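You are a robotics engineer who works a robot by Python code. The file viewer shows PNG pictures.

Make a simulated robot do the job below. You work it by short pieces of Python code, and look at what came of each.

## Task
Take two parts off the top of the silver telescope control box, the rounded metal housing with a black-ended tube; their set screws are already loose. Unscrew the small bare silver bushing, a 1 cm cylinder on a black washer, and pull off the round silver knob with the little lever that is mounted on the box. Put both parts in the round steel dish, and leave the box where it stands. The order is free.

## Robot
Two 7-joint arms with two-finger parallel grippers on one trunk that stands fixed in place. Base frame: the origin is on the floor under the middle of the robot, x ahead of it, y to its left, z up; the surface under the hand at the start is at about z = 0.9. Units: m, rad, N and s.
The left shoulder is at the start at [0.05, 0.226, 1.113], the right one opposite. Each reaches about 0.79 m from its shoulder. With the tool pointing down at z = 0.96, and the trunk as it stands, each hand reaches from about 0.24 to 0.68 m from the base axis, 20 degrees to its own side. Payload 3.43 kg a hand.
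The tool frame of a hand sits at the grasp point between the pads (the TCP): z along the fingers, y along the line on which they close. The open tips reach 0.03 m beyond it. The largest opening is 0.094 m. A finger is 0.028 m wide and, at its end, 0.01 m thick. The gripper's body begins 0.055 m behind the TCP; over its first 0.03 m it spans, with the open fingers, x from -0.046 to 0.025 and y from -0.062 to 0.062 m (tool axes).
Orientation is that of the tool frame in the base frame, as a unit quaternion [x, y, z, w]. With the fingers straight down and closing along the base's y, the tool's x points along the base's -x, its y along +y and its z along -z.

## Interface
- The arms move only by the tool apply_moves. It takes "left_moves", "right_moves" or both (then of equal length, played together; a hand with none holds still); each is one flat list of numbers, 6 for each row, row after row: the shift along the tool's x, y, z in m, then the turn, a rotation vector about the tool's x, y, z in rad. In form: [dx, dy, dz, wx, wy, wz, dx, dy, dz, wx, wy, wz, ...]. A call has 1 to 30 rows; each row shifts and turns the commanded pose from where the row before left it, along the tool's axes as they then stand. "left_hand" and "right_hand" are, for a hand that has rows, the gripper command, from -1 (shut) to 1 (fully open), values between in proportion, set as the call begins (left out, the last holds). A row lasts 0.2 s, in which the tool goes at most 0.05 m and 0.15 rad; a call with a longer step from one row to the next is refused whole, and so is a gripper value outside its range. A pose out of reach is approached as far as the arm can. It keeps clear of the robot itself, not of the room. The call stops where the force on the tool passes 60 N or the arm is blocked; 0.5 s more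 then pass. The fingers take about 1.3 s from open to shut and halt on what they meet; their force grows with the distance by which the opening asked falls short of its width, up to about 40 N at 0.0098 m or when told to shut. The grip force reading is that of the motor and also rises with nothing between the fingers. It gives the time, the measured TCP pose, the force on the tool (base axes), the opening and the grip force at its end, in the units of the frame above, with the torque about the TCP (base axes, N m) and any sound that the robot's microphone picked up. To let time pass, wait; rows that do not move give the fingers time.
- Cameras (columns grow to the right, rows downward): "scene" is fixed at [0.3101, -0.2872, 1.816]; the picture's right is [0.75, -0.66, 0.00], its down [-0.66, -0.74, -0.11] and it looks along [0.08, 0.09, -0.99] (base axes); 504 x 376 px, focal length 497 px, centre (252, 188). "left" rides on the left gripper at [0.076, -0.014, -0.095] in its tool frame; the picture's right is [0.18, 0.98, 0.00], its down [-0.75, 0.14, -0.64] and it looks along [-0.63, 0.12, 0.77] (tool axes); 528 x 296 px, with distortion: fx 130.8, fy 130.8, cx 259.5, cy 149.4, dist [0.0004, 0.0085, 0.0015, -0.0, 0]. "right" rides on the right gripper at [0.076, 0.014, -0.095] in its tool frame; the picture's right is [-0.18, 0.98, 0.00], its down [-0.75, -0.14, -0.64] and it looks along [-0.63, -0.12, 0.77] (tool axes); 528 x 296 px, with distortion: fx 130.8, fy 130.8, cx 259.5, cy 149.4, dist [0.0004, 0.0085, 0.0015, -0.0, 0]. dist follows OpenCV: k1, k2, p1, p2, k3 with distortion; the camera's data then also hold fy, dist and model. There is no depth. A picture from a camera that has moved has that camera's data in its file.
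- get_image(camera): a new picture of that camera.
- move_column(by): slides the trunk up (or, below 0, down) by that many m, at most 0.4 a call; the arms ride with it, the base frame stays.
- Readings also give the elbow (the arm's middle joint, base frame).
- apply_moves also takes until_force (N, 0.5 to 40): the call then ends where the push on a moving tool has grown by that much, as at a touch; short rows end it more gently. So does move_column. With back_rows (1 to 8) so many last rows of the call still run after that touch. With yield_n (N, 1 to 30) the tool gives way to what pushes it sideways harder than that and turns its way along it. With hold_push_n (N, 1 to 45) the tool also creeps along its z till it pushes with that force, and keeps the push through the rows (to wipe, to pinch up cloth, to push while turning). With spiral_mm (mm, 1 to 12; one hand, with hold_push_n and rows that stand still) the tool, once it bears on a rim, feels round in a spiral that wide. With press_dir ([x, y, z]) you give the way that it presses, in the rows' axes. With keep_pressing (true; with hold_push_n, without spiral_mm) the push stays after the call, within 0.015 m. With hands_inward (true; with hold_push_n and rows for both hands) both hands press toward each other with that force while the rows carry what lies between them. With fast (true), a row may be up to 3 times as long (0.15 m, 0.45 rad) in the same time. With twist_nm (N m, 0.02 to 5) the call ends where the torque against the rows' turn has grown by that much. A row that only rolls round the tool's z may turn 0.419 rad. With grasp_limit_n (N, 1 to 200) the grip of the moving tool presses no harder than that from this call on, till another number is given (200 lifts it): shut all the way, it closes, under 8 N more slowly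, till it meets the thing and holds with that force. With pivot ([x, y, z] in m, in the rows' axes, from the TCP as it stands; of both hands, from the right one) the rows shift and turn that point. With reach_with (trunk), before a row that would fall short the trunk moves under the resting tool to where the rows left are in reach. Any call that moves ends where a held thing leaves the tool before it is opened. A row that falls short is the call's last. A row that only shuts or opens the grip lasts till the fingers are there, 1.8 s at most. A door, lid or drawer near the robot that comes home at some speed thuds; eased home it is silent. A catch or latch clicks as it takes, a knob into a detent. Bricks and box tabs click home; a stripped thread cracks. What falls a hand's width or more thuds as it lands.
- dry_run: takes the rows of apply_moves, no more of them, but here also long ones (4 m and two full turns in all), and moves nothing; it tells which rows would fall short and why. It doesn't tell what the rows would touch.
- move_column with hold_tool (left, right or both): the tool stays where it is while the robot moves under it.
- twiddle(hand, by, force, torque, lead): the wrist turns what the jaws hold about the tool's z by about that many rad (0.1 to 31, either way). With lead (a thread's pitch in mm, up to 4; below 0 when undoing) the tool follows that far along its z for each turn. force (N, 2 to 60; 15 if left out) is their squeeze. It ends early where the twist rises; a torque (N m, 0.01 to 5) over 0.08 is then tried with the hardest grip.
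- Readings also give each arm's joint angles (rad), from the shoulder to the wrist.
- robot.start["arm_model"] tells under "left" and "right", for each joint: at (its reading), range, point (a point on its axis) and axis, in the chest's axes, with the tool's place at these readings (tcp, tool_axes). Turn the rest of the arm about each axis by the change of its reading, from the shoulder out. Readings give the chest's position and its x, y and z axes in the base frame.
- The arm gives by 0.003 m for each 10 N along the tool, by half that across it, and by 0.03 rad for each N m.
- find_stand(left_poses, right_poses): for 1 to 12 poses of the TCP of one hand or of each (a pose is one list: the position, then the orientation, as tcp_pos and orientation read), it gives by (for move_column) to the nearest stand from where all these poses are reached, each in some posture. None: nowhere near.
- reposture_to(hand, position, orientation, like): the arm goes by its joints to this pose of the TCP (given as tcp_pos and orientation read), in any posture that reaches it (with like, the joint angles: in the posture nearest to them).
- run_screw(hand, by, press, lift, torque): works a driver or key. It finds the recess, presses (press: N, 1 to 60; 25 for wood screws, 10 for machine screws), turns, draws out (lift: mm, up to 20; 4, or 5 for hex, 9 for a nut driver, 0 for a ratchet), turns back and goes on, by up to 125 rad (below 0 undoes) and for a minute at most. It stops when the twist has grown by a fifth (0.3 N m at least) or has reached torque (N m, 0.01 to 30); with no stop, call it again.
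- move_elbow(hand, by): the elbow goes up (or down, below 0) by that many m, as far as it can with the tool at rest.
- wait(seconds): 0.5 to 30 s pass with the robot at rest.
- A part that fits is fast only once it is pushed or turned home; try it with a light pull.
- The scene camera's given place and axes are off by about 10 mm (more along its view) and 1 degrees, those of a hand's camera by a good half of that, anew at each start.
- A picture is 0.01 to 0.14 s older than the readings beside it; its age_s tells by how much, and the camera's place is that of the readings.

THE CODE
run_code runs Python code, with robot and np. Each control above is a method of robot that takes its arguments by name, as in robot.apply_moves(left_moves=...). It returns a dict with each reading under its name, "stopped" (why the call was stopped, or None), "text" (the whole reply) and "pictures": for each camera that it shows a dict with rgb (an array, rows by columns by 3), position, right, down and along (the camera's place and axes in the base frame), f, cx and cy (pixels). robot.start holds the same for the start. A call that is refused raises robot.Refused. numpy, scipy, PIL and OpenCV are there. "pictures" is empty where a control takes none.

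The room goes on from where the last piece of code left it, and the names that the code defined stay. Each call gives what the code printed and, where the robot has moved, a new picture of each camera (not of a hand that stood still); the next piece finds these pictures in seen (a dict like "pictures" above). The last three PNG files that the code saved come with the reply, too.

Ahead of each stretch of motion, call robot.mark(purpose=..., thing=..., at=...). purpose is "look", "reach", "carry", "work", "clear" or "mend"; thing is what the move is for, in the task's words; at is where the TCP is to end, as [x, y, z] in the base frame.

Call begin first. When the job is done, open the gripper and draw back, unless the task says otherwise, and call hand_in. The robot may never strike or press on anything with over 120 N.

Request:
begin()

```text
The code runs in /workdir/runs/start0.
t: 0.0
left_tcp_pos: [0.407, -0.048, 1.1761]
left_orientation: [0.001, 1.0, 0.001, 0.0]
left_wrist_force: [-0.8, 0.6, 0.2]
left_torque: [-0.04, -0.02, 0.0]
left_grip_width: 0.0939
left_grasp_force: 0.1
left_joint angles: [2.047, 0.016, -1.356, 1.201, -1.18, 1.927, -1.834]
left_elbow: [0.319, 0.2111, 1.2568]
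right_tcp_pos: [0.2521, -0.3212, 1.2227]
right_orientation: [0.0, 1.0, 0.001, 0.0]
right_wrist_force: [0.0, 0.4, -0.1]
right_torque: [0.02, -0.01, 0.0]
right_grip_width: 0.0942
right_grasp_force: 0.1
right_joint angles: [0.162, 2.135, 0.604, 1.918, -0.702, 1.97, -2.47]
right_elbow: [0.0377, -0.477, 1.285]
trunk travel left (down, up): [-0.14, 0.126]
chest position: [0.0004, 0.0003, 1.1127]
chest axes: [[1.0, 0.0, 0.0], [0.0, 1.0, 0.0], [0.0, 0.0, 1.0]]
at 0 s; pictures: scene, right, left
```

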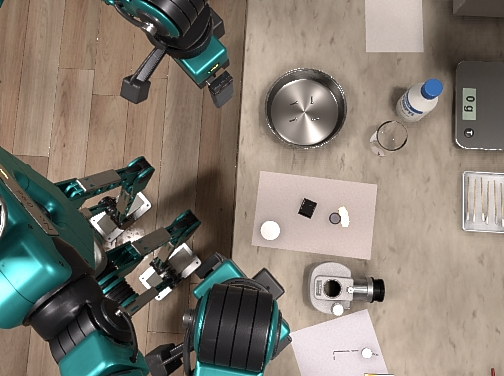

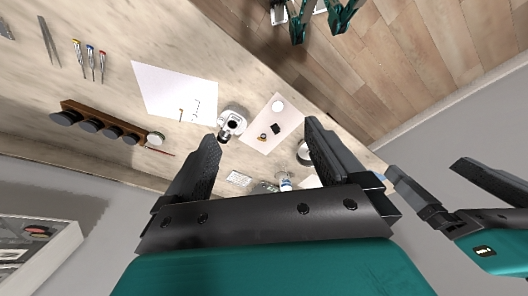

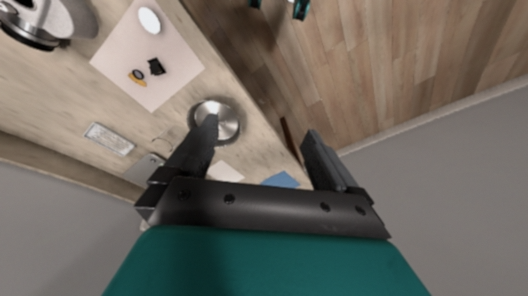

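```python
from PIL import Image
import cv2, json
P=robot.start['pictures']
print(robot.start.keys())
for k,v in P.items():
    print(k,{a:(b if a!='rgb' else b.shape) for a,b in v.items()})
def crop(pic,x0,y0,x1,y1,s,name):
    im=Image.fromarray(np.asarray(pic['rgb']).astype(np.uint8)).crop((x0,y0,x1,y1)).resize(((x1-x0)*s,(y1-y0)*s),Image.BICUBIC)
    im.save(name)
crop(P['scene'],295,250,395,330,10,'a.png')
crop(P['right'],200,90,270,150,14,'b.png')
crop(P['scene'],0,0,504,376,3,'c.png')
print(robot.start['arm_model'])
```

```text
dict_keys(['stopped', 'text', 't', 'left_tcp_pos', 'left_orientation', 'left_wrist_force', 'left_torque', 'left_grip_width', 'left_grasp_force', 'left_joint angles', 'left_elbow', 'right_tcp_pos', 'right_orientation', 'right_wrist_force', 'right_torque', 'right_grip_width', 'right_grasp_force', 'right_joint angles', 'right_elbow', 'trunk travel left (down, up)', 'chest position', 'chest axes', 'pictures', 'arm_model'])
scene {'position': array([ 0.3101, -0.2872,  1.816 ]), 'right': array([ 0.7491, -0.6625,  0.    ]), 'down': array([-0.6581, -0.7441, -0.1149]), 'along': array([ 0.0761,  0.086 , -0.9934]), 'f': 496.6, 'cx': 252.0, 'cy': 188.0, 'age_s': 0.066, 'rgb': (376, 504, 3)}
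right {'position': array([ 0.1773, -0.3076,  1.3187]), 'right': array([0.1844, 0.9828, 0.0013]), 'down': array([ 0.7533, -0.1422,  0.6422]), 'along': array([ 0.6314, -0.1175, -0.7666]), 'f': 130.8, 'cx': 259.5, 'cy': 149.4, 'fy': 130.8, 'dist': array([ 0.0004,  0.0085,  0.0015, -0.    ,  0.    ]), 'model': 'radial', 'age_s': 0.088, 'rgb': (296, 528, 3)}
left {'position': array([ 0.3301, -0.0615,  1.2704]), 'right': array([-1.827e-01,  9.831e-01,  4.000e-04]), 'down': array([0.7535, 0.1398, 0.6425]), 'along': array([ 0.6317,  0.1176, -0.7663]), 'f': 130.8, 'cx': 259.5, 'cy': 149.4, 'fy': 130.8, 'dist': array([ 0.0004,  0.0085,  0.0015, -0.    ,  0.    ]), 'model': 'radial', 'age_s': 0.077, 'rgb': (296, 528, 3)}
{'left': {'at': [2.04745, 0.01553, -1.35577, 1.19991, -1.18002, 1.92754, -1.83347], 'range': [[-1.15192, 2.96706], [-0.40143, 2.56563], [-2.56563, 2.56563], [0.03491, 2.51327], [-2.86234, 2.86234], [-2.00713, 2.00713], [-3.00197, 3.00197]], 'point': [[0.05, 0.1612, 0.0], [0.05, 0.2256, 0.0], [0.131, 0.227, 0.0418], [0.3182, 0.2108, 0.1433], [0.3583, 0.133, 0.1833], [0.4069, -0.0479, 0.2532], [0.4069, -0.0479, 0.1982]], 'axis': [[0.0, -1.0, 0.0], [-0.4589, 0.0, 0.8885], [-0.8884, -0.0155, -0.4588], [0.4512, -0.2133, -0.8665], [-0.2433, 0.9048, -0.3494], [0.9657, 0.2595, -0.0004], [0.0004, 0.0003, 1.0]], 'slides': [False, False, False, False, False, False, False], 'tcp': [0.4068, -0.0479, 0.0632], 'tool_axes': [[-1.0, 0.0002, 0.0004], [0.0002, 1.0, -0.0003], [-0.0004, -0.0003, -1.0]]}, 'right': {'at': [0.16214, 2.13471, 0.60301, 1.91864, -0.7018, 1.97083, -2.46999], 'range': [[-1.15192, 2.96706], [-0.40143, 2.56563], [-2.56563, 2.56563], [0.03491, 2.51327], [-2.86234, 2.86234], [-2.00713, 2.00713], [-3.00197, 3.00197]], 'point': [[0.05, -0.1612, 0.0], [0.05, -0.2256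, 0.0], [0.0421, -0.3026, 0.0481], [0.0385, -0.4763, 0.1724], [0.1097, -0.4362, 0.2231], [0.2538, -0.3217, 0.3011], [0.2538, -0.3216, 0.2461]], 'axis': [[0.0, -1.0, 0.0], [-0.9869, 0.0, -0.1614], [-0.0862, -0.8452, 0.5275], [-0.6721, 0.4402, 0.5954], [0.7208, 0.5731, 0.3899], [-0.6227, 0.7824, 0.0012], [-0.0003, 0.0013, -1.0]], 'slides': [False, False, False, False, False, False, False], 'tcp': [0.2537, -0.3214, 0.1111], 'tool_axes': [[-1.0, -0.0006, 0.0003], [-0.0006, 1.0, 0.0013], [-0.0003, 0.0013, -1.0]]}}
at 0 s; pictures: a.png, b.png, c.png
```

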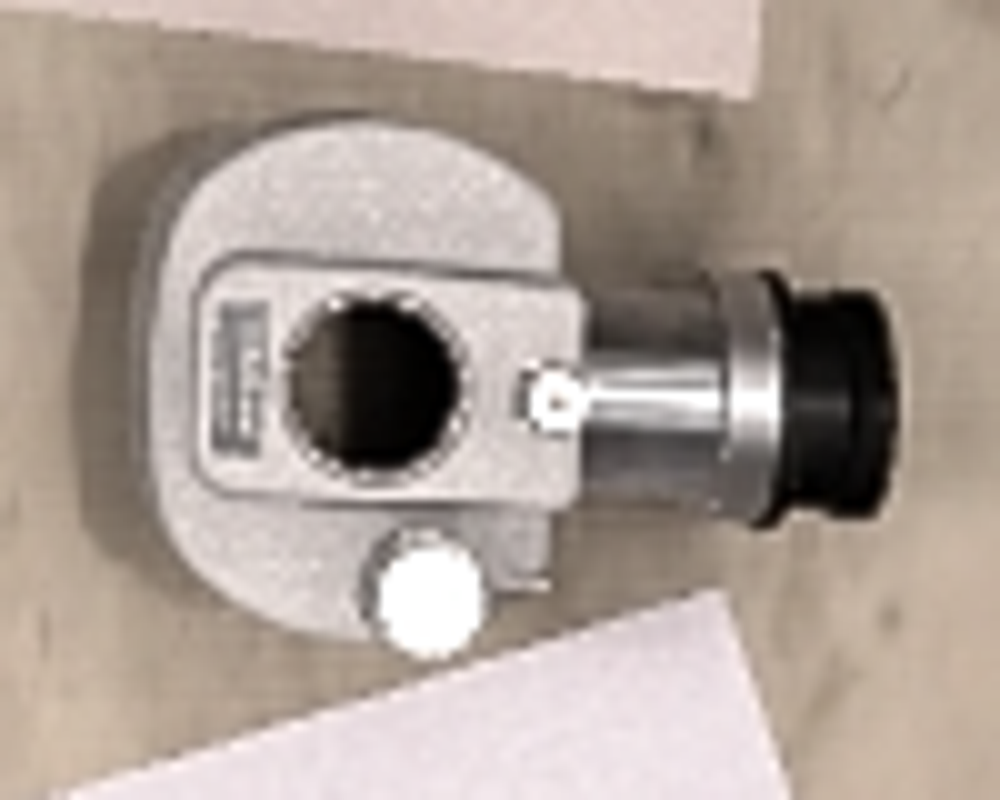

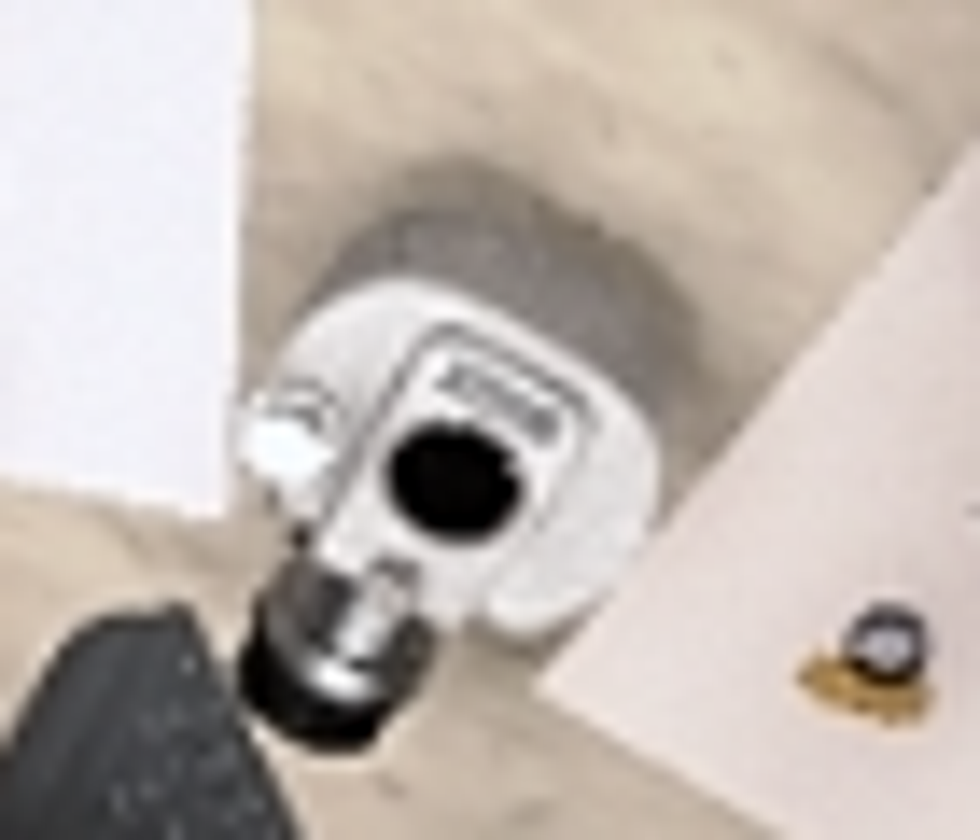

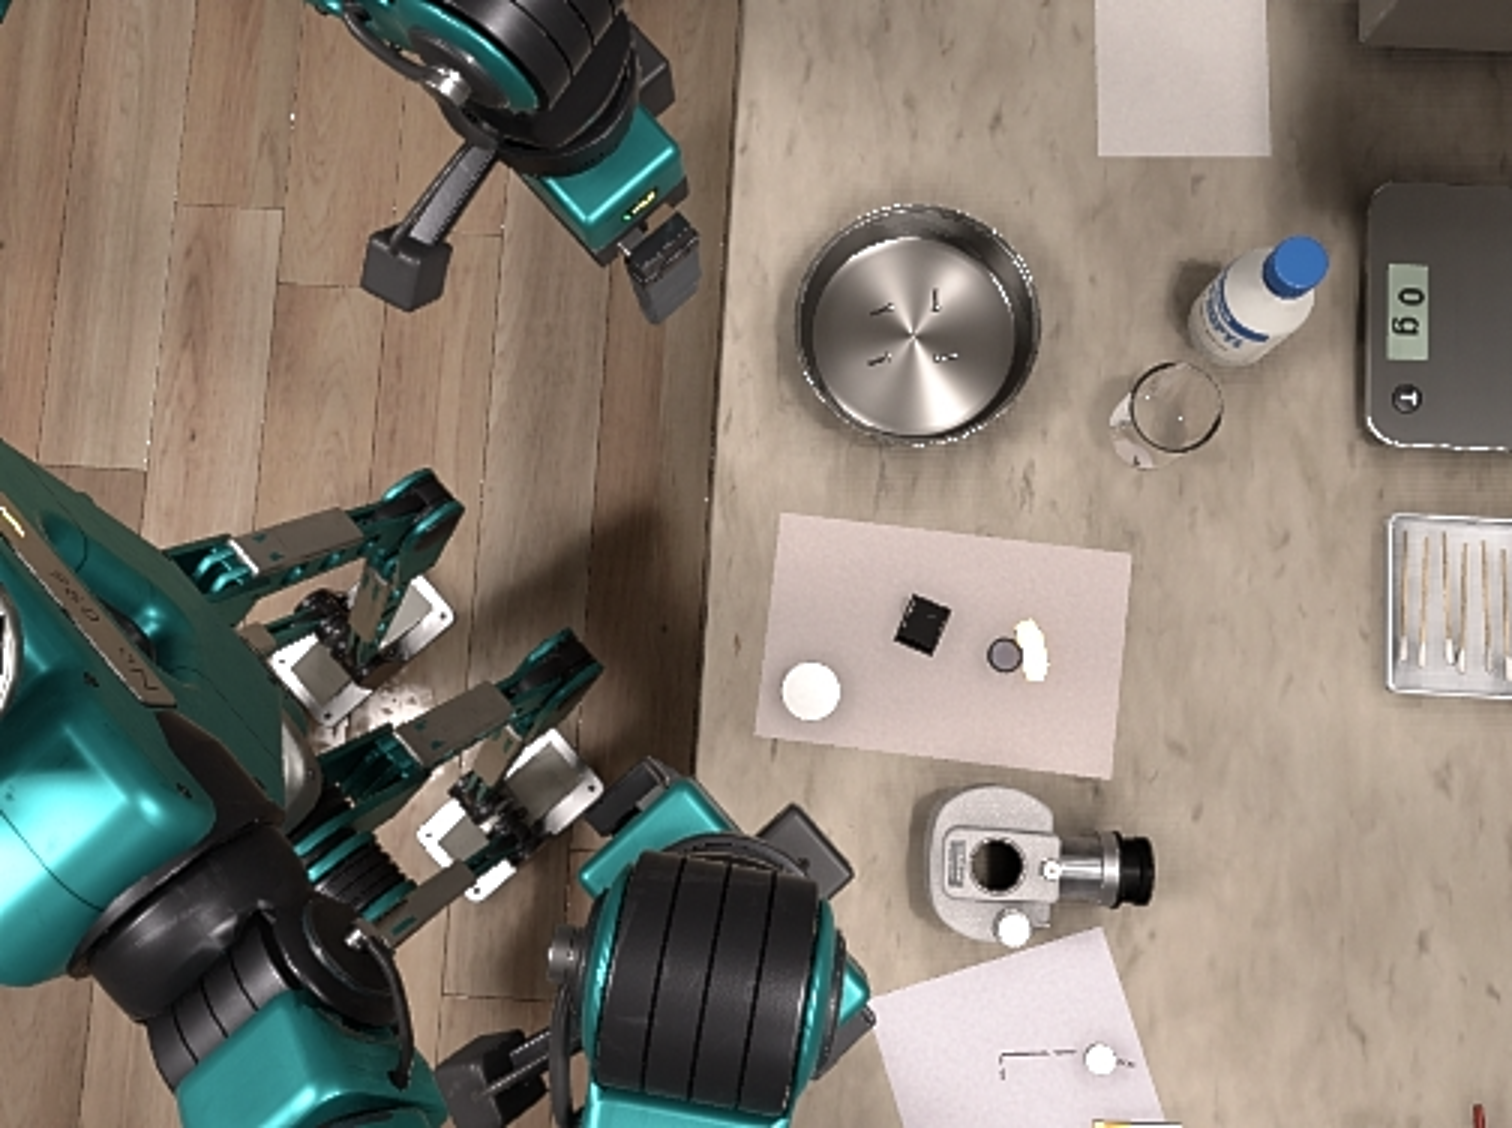

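```python
from scipy.spatial.transform import Rotation as Rot
def ray(p,u,v):
    f=p['f'];fy=p.get('fy',f)
    if 'dist' in p:
        K=np.array([[f,0,p['cx']],[0,fy,p['cy']],[0,0,1]])
        x,y=cv2.undistortPoints(np.array([[[u,v]]],float),K,np.array(p['dist'],float))[0,0]
    else:
        x=(u-p['cx'])/f;y=(v-p['cy'])/fy
    d=np.array(p['right'])*x+np.array(p['down'])*y+np.array(p['along'])
    return np.array(p['position']),d/np.linalg.norm(d)
def atz(p,u,v,z):
    o,d=ray(p,u,v);return o+d*(z-o[2])/d[2]
def proj(p,X):
    X=np.atleast_2d(X)-np.array(p['position'])
    c=np.stack([X@np.array(p['right']),X@np.array(p['down']),X@np.array(p['along'])],1)
    K=np.array([[p['f'],0,p['cx']],[0,p.get('fy',p['f']),p['cy']],[0,0,1]])
    uv,_=cv2.projectPoints(c,np.zeros(3),np.zeros(3),K,np.array(p.get('dist',np.zeros(5)),float))
    return uv[:,0]
def tri(obs):
    A=np.zeros((3,3));b=np.zeros(3);rs=[]
    for p,u,v in obs:
        o,d=ray(p,u,v);M=np.eye(3)-np.outer(d,d);A+=M;b+=M@o;rs.append((o,M))
    X=np.linalg.solve(A,b)
    return X,[float(np.linalg.norm(M@(X-o))) for o,M in rs]
np.set_printoptions(precision=4,suppress=True)
S=P['scene'];R0=P['right'];L0=P['left']
def sc(x,y):return (S,295+x/10-.5,250+y/10-.5)
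def rc(x,y):return (R0,200+x/14-.5,90+y/14-.5)
print('hole',tri([sc(373,385),rc(455,482)]))
print('knob',tri([sc(430,602),rc(285,447)]))
print('bush',tri([sc(557,402),rc(385,605)]))
print('paper corner',tri([sc(752,97),rc(538,686)]))
print('paper2 corner',tri([sc(722,592),rc(222,520)]))
print('dish',atz(S,306,108,0.93),atz(S,304.5,112,0.9))
crop(L0,0,0,264,148,6,'a.png')
crop(R0,100,40,364,188,6,'b.png')
crop(S,320,330,390,376,14,'c.png')
```

```text
hole (array([ 0.3652, -0.4331,  0.9424]), [0.0004536422066331428, 0.000453642206633117])
knob (array([ 0.3474, -0.466 ,  0.947 ]), [0.0001927013721849059, 0.00019270137218505934])
bush (array([ 0.3856, -0.4539,  0.9573]), [1.960541071313524e-06, 1.9605410712173835e-06])
paper corner (array([ 0.4561, -0.448 ,  0.8932]), [0.0015854526076770803, 0.0015854526076770402])
paper2 corner (array([ 0.3902, -0.5124,  0.8924]), [0.0011698621071647617, 0.0011698621071646062])
dish [ 0.5496 -0.1656  0.93  ] [ 0.5504 -0.1653  0.9   ]
at 0 s; pictures: a.png, b.png, c.png
```

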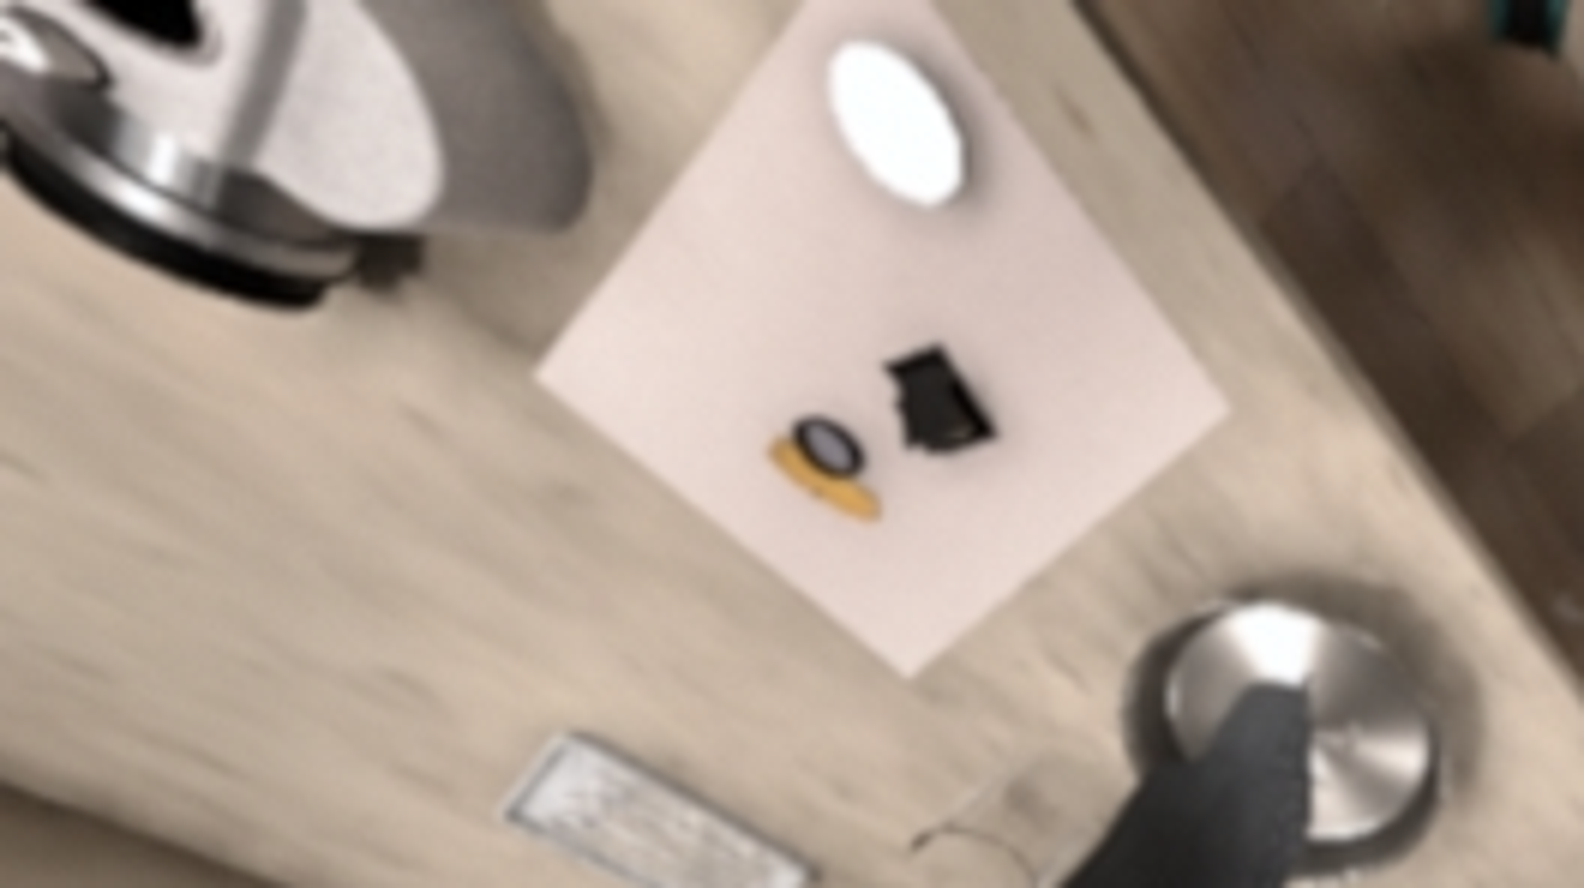

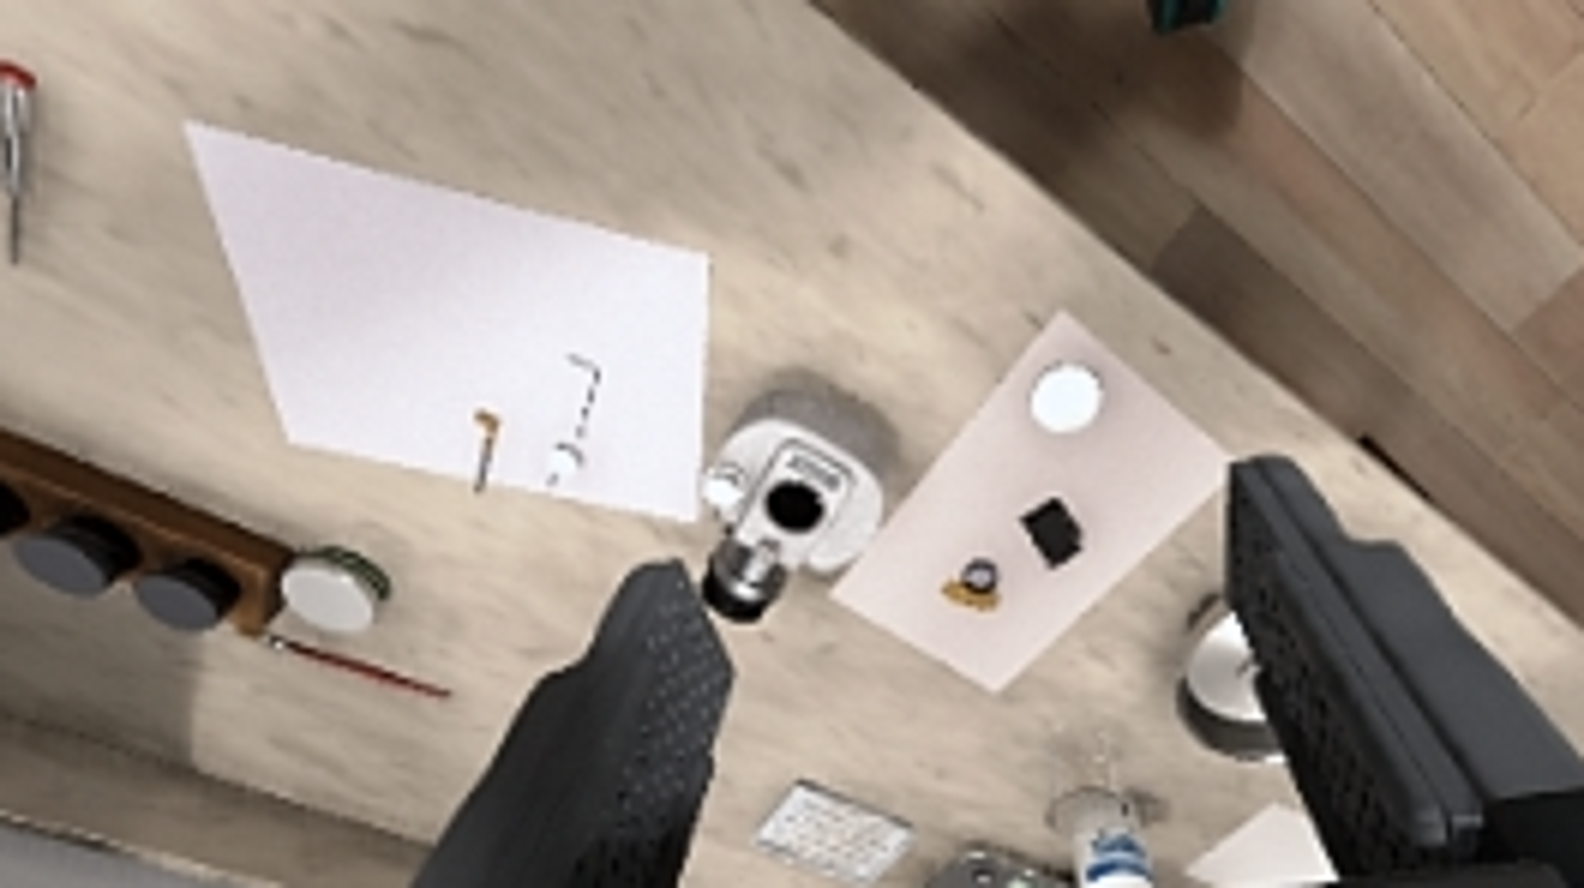

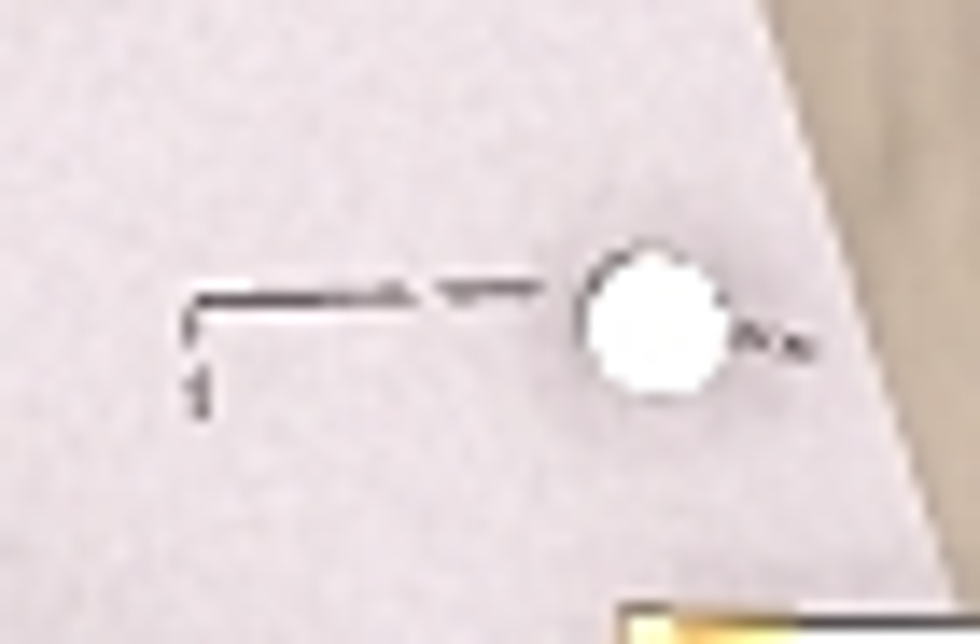

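```python
from scipy.spatial.transform import Slerp
from scipy.interpolate import CubicSpline
RD=np.array([[-1,0,0],[0,1,0],[0,0,-1.]])
def Ryaw(deg): return Rot.from_euler('z',deg,degrees=True)*Rot.from_matrix(RD)
def pose(r,h='right'): return np.array(r[h+'_tcp_pos']),Rot.from_quat(r[h+'_orientation'])
def rows_from(p0,r0,poses):
    out=[]
    for p,r in poses:
        out+=list(r0.inv().apply(p-p0))+list((r0.inv()*r).as_rotvec());p0,r0=p,r
    return [float(x) for x in out]
def line(p0,r0,p1,r1,n):
    sl=Slerp([0,1],Rot.concatenate([r0,r1]))
    t=np.arange(1,n+1)/n;s=(1-np.cos(np.pi*t))/2
    return [(p0+(np.array(p1)-p0)*k,sl(k)) for k in s]
def gcmd(w): return float(np.clip(2*w/0.094-1,-1,1))
def show(r,h='right'):
    for k in ['t','stopped']+[h+'_'+x for x in ['tcp_pos','orientation','wrist_force','torque','grip_width','grasp_force','joint angles']]+['chest position']:
        print(k,r.get(k))
a=atz(*sc(240,262),0.942);b=atz(*sc(570,282),0.942);print('box axis',np.degrees(np.arctan2(*(b-a)[1::-1])))
p0,r0=pose(robot.start)
rows=rows_from(p0,r0,line(p0,r0,[0.38,-0.449,1.07],Ryaw(-45),9)+[(np.array([0.3856,-0.454,1.02]),Ryaw(-45)),(np.array([0.3856,-0.454,0.975]),Ryaw(-45))])
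print(robot.dry_run(right_moves=rows)['text'])
print(robot.find_stand(right_poses=[[0.55,-0.165,0.94]+list(Ryaw(-20).as_quat()),[0.3856,-0.454,0.975]+list(Ryaw(-45).as_quat())])['text'])
crop(R0,180,105,340,195,10,'a.png')
```

```text
box axis -44.91394081199624
every row is in reach
by: 0.0
at 0 s; pictures: scene, a.png
```

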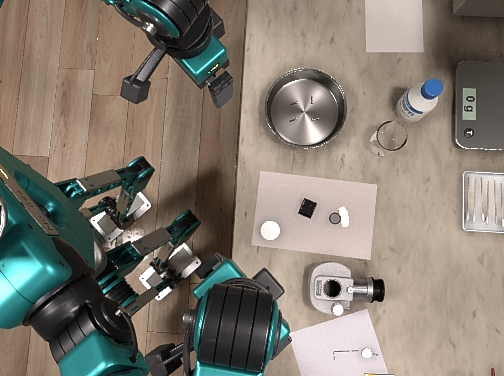

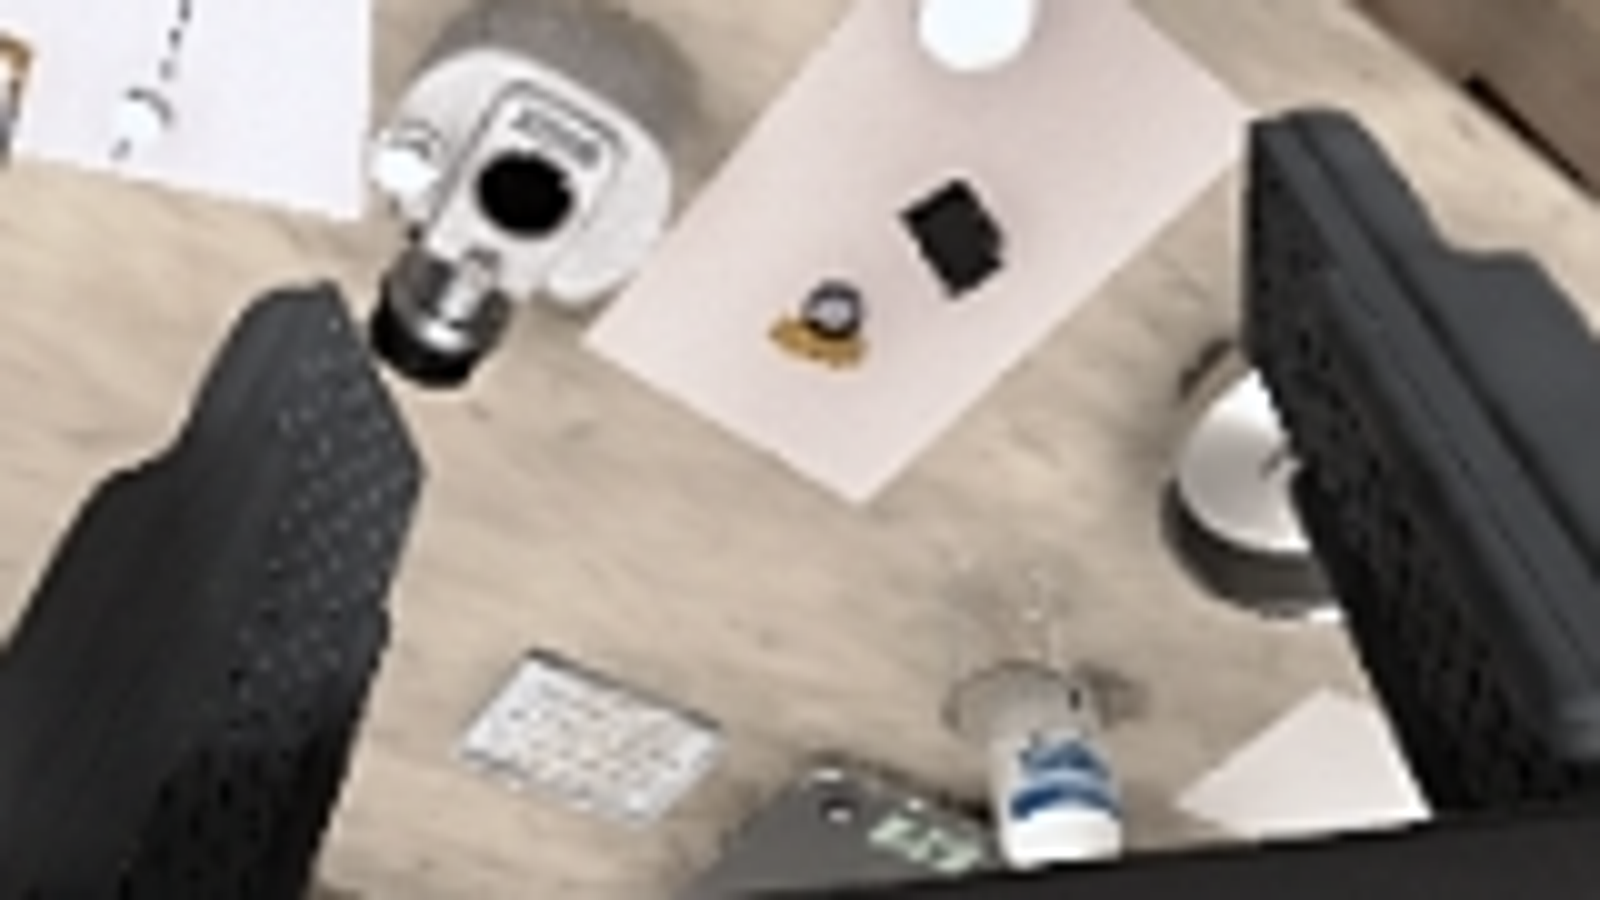

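```python
robot.mark(purpose='reach',thing='small silver bushing',at=[0.3856,-0.454,0.978])
p0,r0=pose(robot.start)
p0=np.array([0.2533,-0.3214,1.2235]);r0=Ryaw(0)
cp,cr=np.array([0.384,-0.4525,1.06]),Ryaw(-45)
r=robot.apply_moves(right_moves=rows_from(p0,r0,line(p0,r0,cp,cr,10)),right_hand=gcmd(0.03))
show(r);print(r['text'])
LOG=[(robot.start,R0,p0,r0),(r,r['pictures'].get('right'),cp.copy(),cr)]
print(r['pictures'].keys())
R1=r['pictures']['right'] if 'right' in r['pictures'] else robot.get_image(camera='right')['pictures']['right']
print({a:b for a,b in R1.items() if a!='rgb'})
crop(R1,190,20,350,170,8,'a.png')
```

```text
t 2.4
stopped None
right_tcp_pos [0.3842, -0.4538, 1.0598]
right_orientation [0.381, 0.925, 0.001, -0.001]
right_wrist_force [-0.3, 0.3, 0.0]
right_torque [0.02, 0.03, 0.0]
right_grip_width 0.0301
right_grasp_force 0.1
right_joint angles [-0.147, 2.077, 0.161, 1.689, -1.073, 1.51, -2.178]
chest position [0.0006, 0.0004, 1.1128]
t: 2.4
left_tcp_pos: [0.4072, -0.0479, 1.1761]
left_orientation: [0.001, 1.0, 0.001, 0.0]
left_wrist_force: [0.0, -0.6, 0.2]
left_torque: [0.01, -0.02, -0.01]
left_grip_width: 0.0939
left_grasp_force: 0.0
left_joint angles: [2.047, 0.016, -1.356, 1.201, -1.18, 1.927, -1.833]
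left_elbow: [0.319, 0.2111, 1.2568]
right_tcp_pos: [0.3842, -0.4538, 1.0598]
right_orientation: [0.381, 0.925, 0.001, -0.001]
right_wrist_force: [-0.3, 0.3, 0.0]
right_torque: [0.02, 0.03, 0.0]
right_grip_width: 0.0301
right_grasp_force: 0.1
right_joint angles: [-0.147, 2.077, 0.161, 1.689, -1.073, 1.51, -2.178]
right_elbow: [0.0921, -0.4902, 1.2601]
right joints allow a turn about the tool's z of: [5.411, -0.873]
trunk travel left (down, up): [-0.14, 0.126]
chest position: [0.0006, 0.0004, 1.1128]
chest axes: [[1.0, 0.0, -0.0002], [0.0, 1.0, -0.0001], [0.0002, 0.0001, 1.0]]
dict_keys([])
{'position': array([ 0.3386, -0.3897,  1.1549]), 'right': array([ 0.8234,  0.5676, -0.0002]), 'down': array([ 0.4359, -0.632 ,  0.6408]), 'along': array([ 0.3636, -0.5276, -0.7677]), 'f': 130.8, 'cx': 259.5, 'cy': 149.4, 'fy': 130.8, 'dist': array([ 0.0004,  0.0085,  0.0015, -0.    ,  0.    ]), 'model': 'radial', 'age_s': 0.091}
at 2 s; pictures: scene, right, a.png
```

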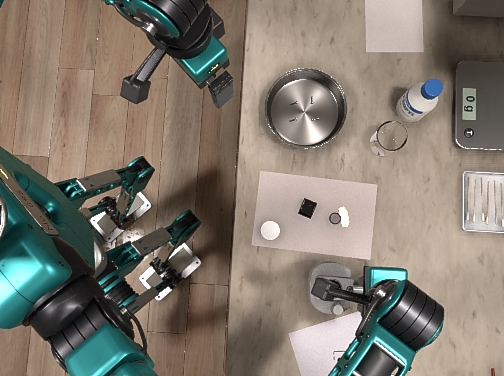

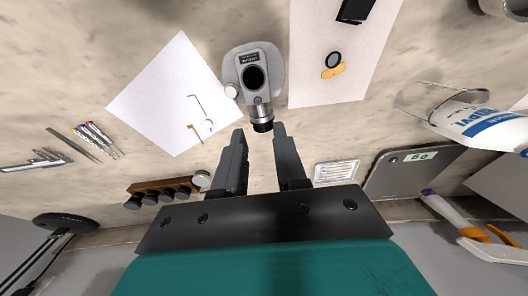

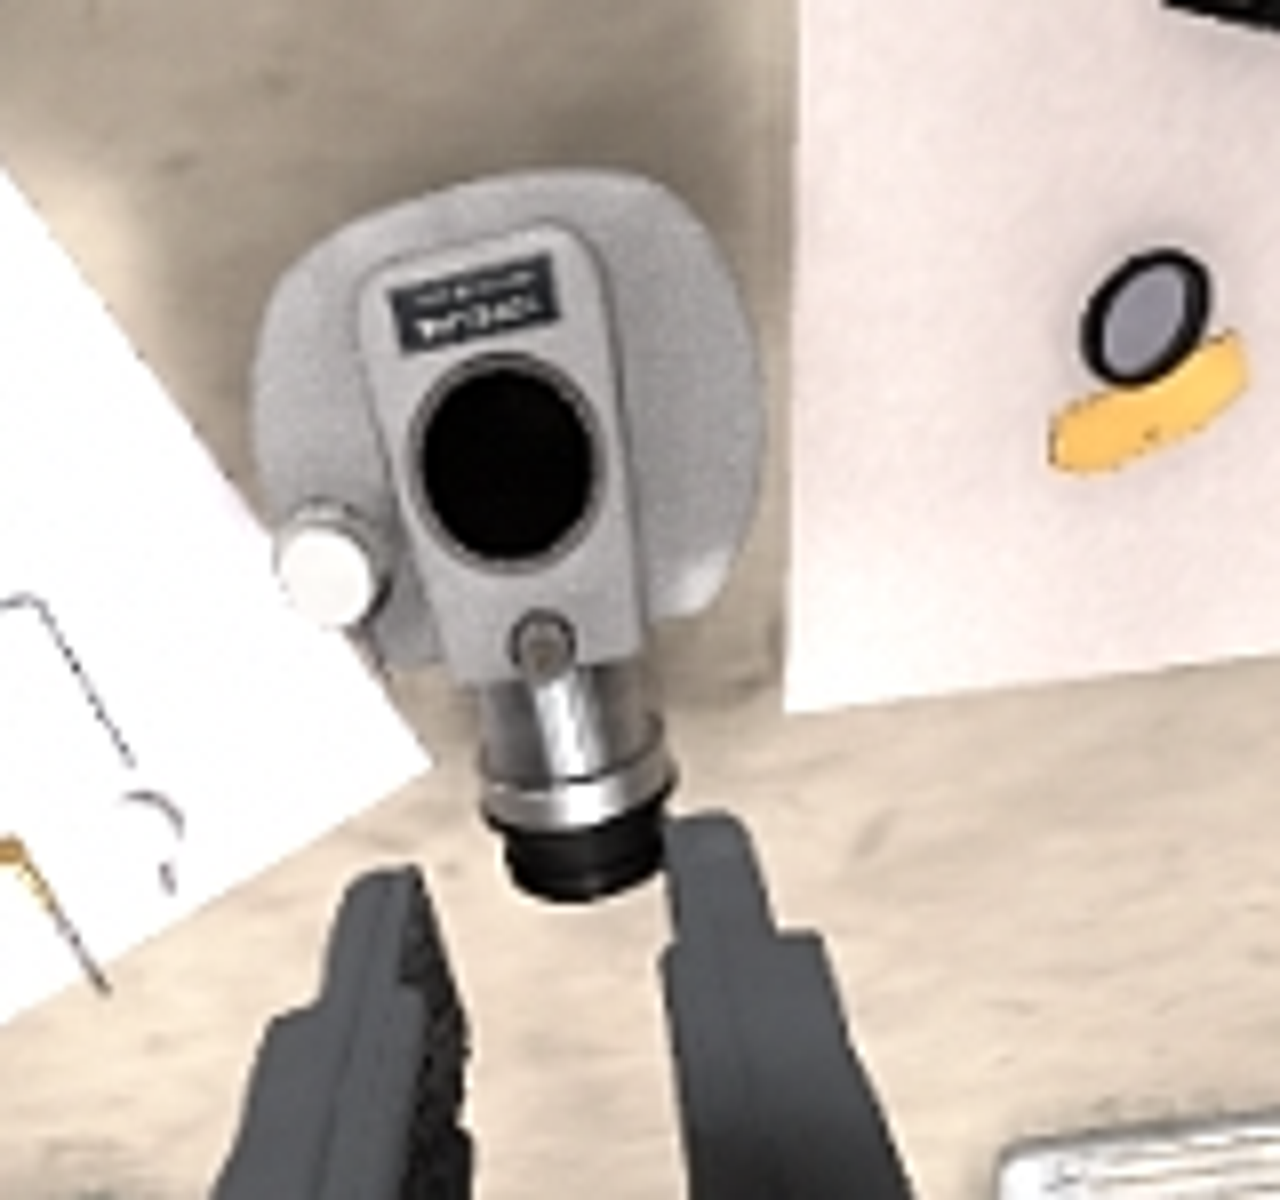

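```python
LOG[1]=(r,R1,cp.copy(),cr)
def campose(p): return np.array(p['position']),Rot.from_matrix(np.stack([p['right'],p['down'],p['along']],1))
for rr,pic,c_p,c_r in LOG:
    tp,tr=pose(rr);o,Rc=campose(pic)
    print(tr.inv().apply(o-tp),(tr.inv()*Rc).as_matrix().T.ravel(), c_r.inv().apply(o-c_p))
def grid(pic,x0,y0,x1,y1,s,name,pts=None,step=5,gain=1.0,ret=False):
    a=np.asarray(pic['rgb']).astype(np.float32)[y0:y1,x0:x1]
    a=255*(a/255)**gain
    im=np.clip(cv2.resize(a,None,fx=s,fy=s,interpolation=cv2.INTER_CUBIC),0,255).astype(np.uint8).copy()
    for x in range((x0//step+1)*step,x1,step):
        X=int((x-x0+.5)*s);cv2.line(im,(X,0),(X,10),(255,0,0),1);cv2.putText(im,str(x),(X-12,24),0,.4,(255,0,0),1)
    for y in range((y0//step+1)*step,y1,step):
        Y=int((y-y0+.5)*s);cv2.line(im,(0,Y),(10,Y),(255,0,0),1);cv2.putText(im,str(y),(12,Y+4),0,.4,(255,0,0),1)
    if pts is not None:
        for u,v in pts: cv2.circle(im,(int(round((u-x0+.5)*s)),int(round((v-y0+.5)*s))),2,(0,255,0),-1)
    if ret: return im
    Image.fromarray(im).save(name)
grid(R1,222,112,302,172,16,'a.png',gain=0.6)
Image.fromarray(np.hstack([grid(R0,192,122,232,182,16,'',gain=.6,ret=True),grid(R0,295,108,335,168,16,'',gain=.6,ret=True)])).save('b.png')
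grid(R1,215,72,280,117,20,'c.png')
```

```text
[ 0.0748  0.0138 -0.096 ] [-0.1844  0.9828  0.0007 -0.7533 -0.1409 -0.6425 -0.6313 -0.119   0.7663] [ 0.076   0.0138 -0.0952]
[ 0.0778  0.0135 -0.0949] [-0.1847  0.9828  0.0008 -0.7529 -0.141  -0.6429 -0.6317 -0.1193  0.7659] [ 0.0765  0.0123 -0.0949]
at 2 s; pictures: a.png, b.png, c.png
```

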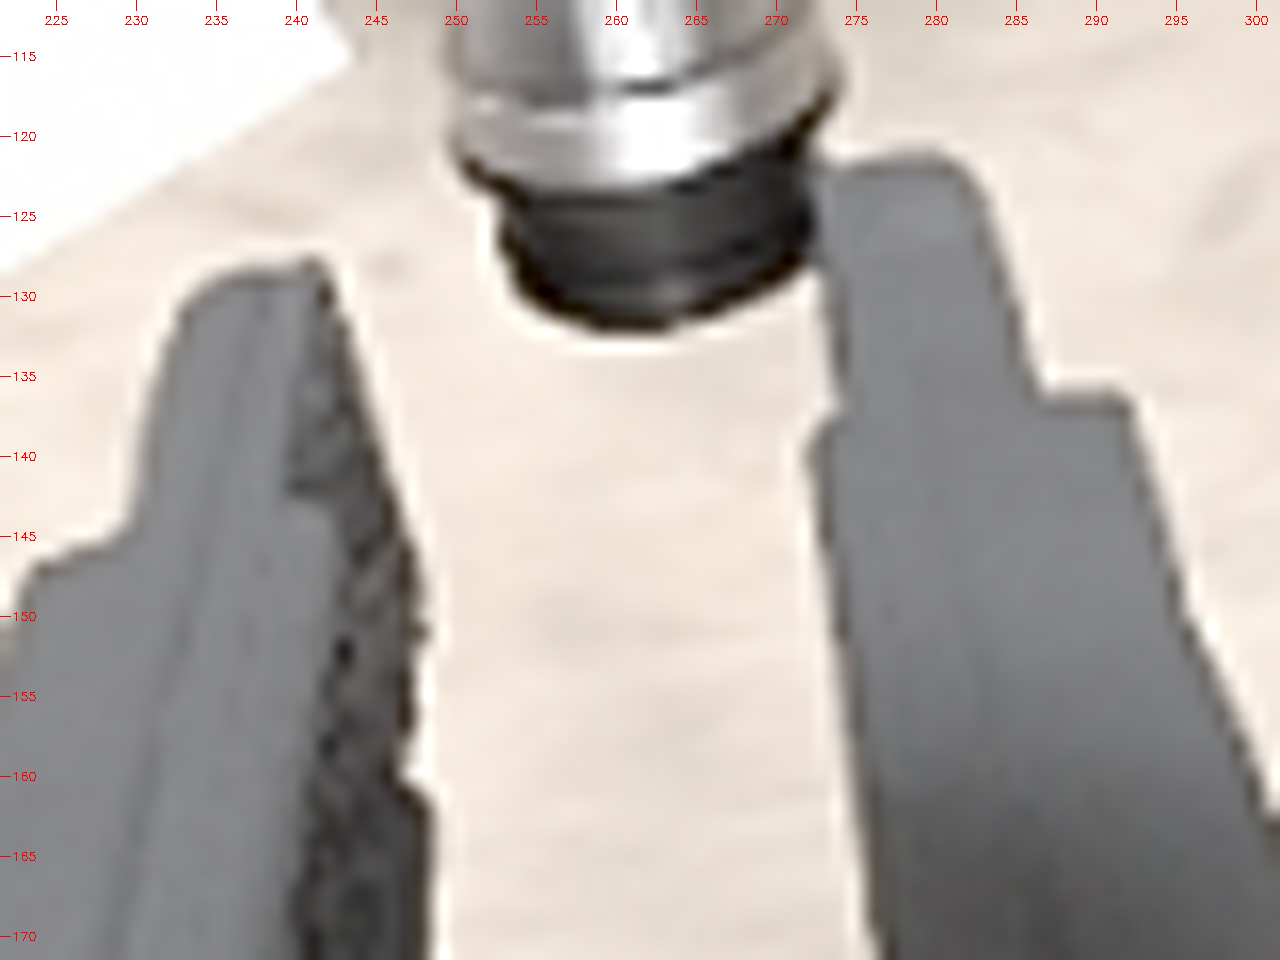

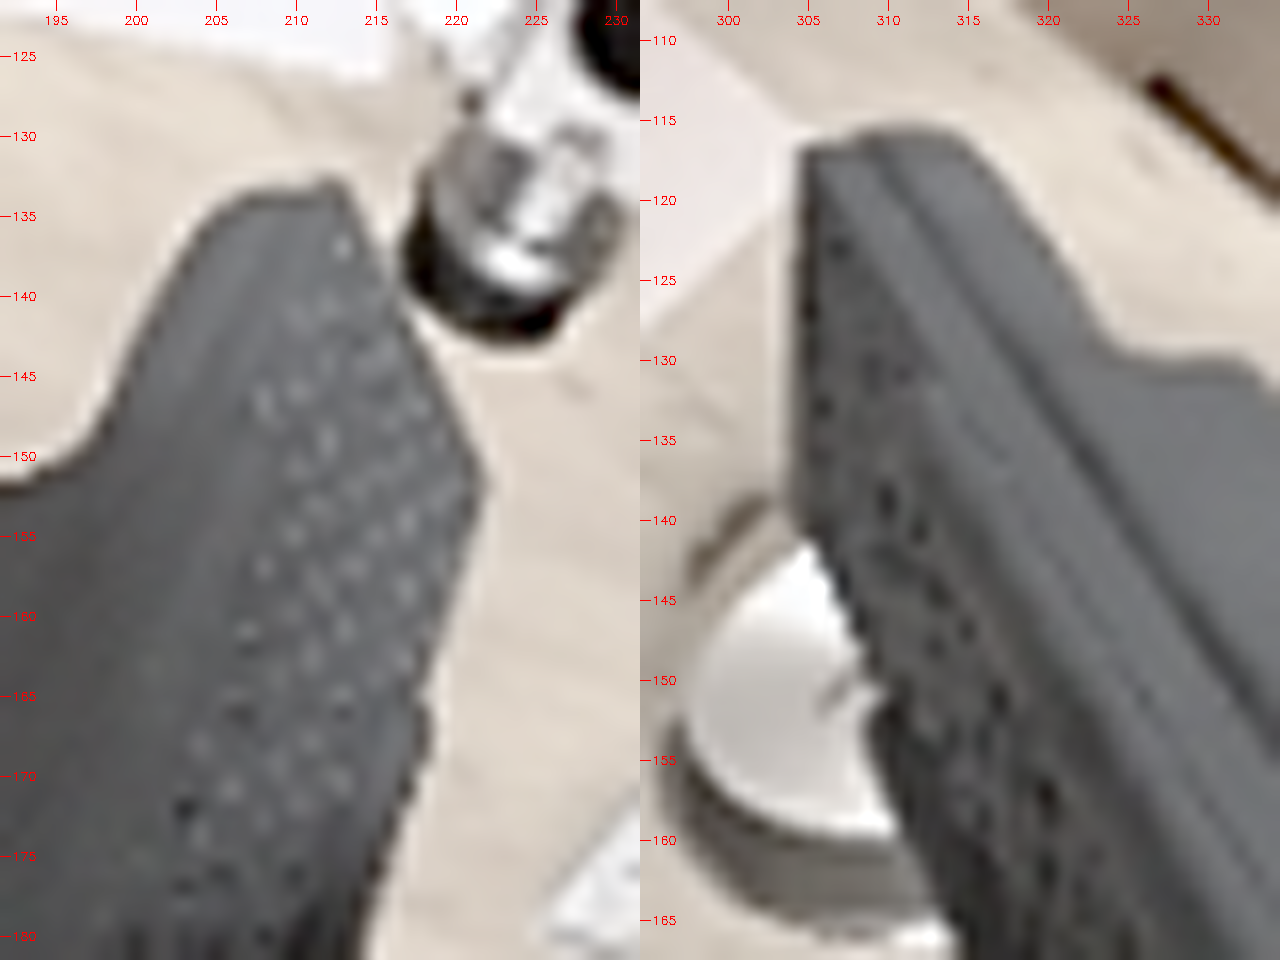

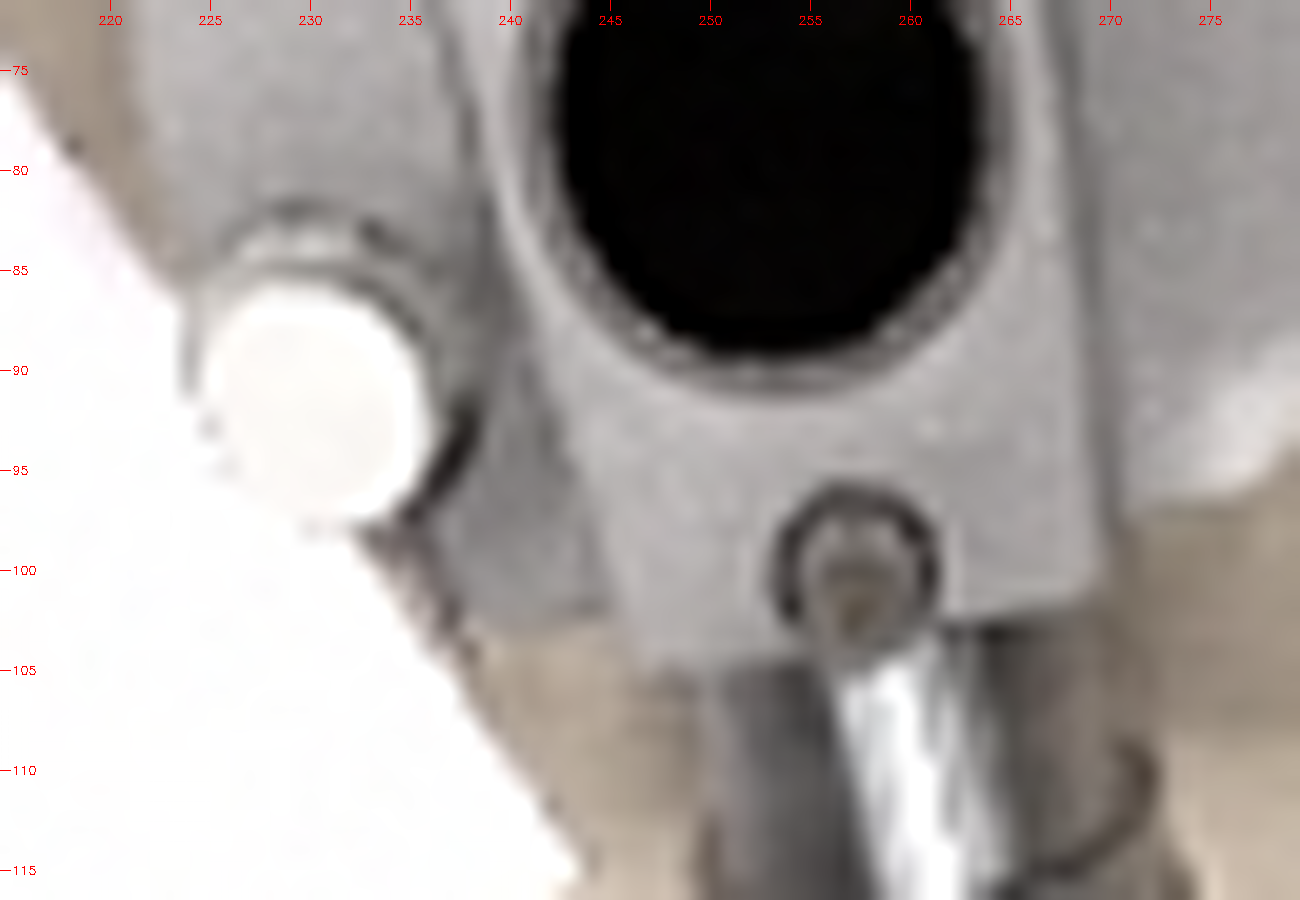

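```python
from scipy.optimize import least_squares
tN=np.array([0.076,0.014,-0.095])
RN=Rot.from_matrix(np.array([[-0.1846,0.9828,0.0],[-0.7532,-0.1415,-0.6424],[-0.6314,-0.1186,0.7663]]).T)
def toolpose(pic):
    o,Rc=campose(pic);Rt=Rc*RN.inv();return o-Rt.apply(tN),Rt
def fk(r,h='right'):
    m=robot.start['arm_model'][h];q=np.array(r[h+'_joint angles'])-np.array(m['at'])
    p=np.array(m['tcp']);R=Rot.from_matrix(np.array(m['tool_axes']).T)
    for i in range(6,-1,-1):
        Q=Rot.from_rotvec(np.array(m['axis'][i])*q[i]);p=Q.apply(p-np.array(m['point'][i]))+np.array(m['point'][i]);R=Q*R
    return p+np.array(r['chest position']),R
for rr,pic,c_p,c_r in LOG: print(toolpose(pic)[0],fk(rr)[0],pose(rr)[0],c_p,(c_r.inv()*toolpose(pic)[1]).as_rotvec())
def adj(pic,d):
    o,Rc=campose(pic);q=dict(pic)
    q['position']=o+Rc.apply(d[:3]);M=(Rc*Rot.from_rotvec(d[3:6])).as_matrix()
    q['right'],q['down'],q['along']=M[:,0],M[:,1],M[:,2];return q
def ortho(pic,z,x0=0.1,y0=-0.85,nx=700,ny=800,res=0.001):
    X,Y=np.meshgrid(x0+res*np.arange(nx),y0+res*np.arange(ny))
    W=np.stack([X.ravel(),Y.ravel(),np.full(X.size,z)],1)
    uv=proj(pic,W).astype(np.float32)
    uv[(W-pic['position'])@np.array(pic['along'])<0.02]=-50
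    return cv2.remap(np.asarray(pic['rgb']).astype(np.uint8),uv[:,0].reshape(ny,nx),uv[:,1].reshape(ny,nx),cv2.INTER_CUBIC)
Image.fromarray(np.hstack([ortho(p,0.895)[::-1] for p in (S,R0,R1)])).save('a.png')
for pic,w in ((R0,.094),(R1,.030)):
    tp,tr=toolpose(pic)
    print(proj(pic,tp+tr.apply([[.014,-w/2,.03],[-.014,-w/2,.03],[.014,w/2,.03],[-.014,w/2,.03]])))
```

```text
[ 0.2533 -0.3215  1.2237] [ 0.2543 -0.3209  1.2241] [ 0.2521 -0.3212  1.2227] [ 0.2533 -0.3214  1.2235] [-0.0013  0.0001 -0.0002]
[ 0.3826 -0.453   1.0597] [ 0.3841 -0.4533  1.0596] [ 0.3842 -0.4538  1.0598] [ 0.384  -0.4525  1.06  ] [-0.0002  0.0021 -0.0039]
[[214.8896 126.46  ]
 [224.0407 146.2359]
 [303.2744 111.249 ]
 [302.6265 134.3111]]
[[243.3893 121.5374]
 [249.5419 142.3486]
 [271.5543 116.6925]
 [274.5959 138.548 ]]
at 2 s; pictures: none, as the robot has not moved
```

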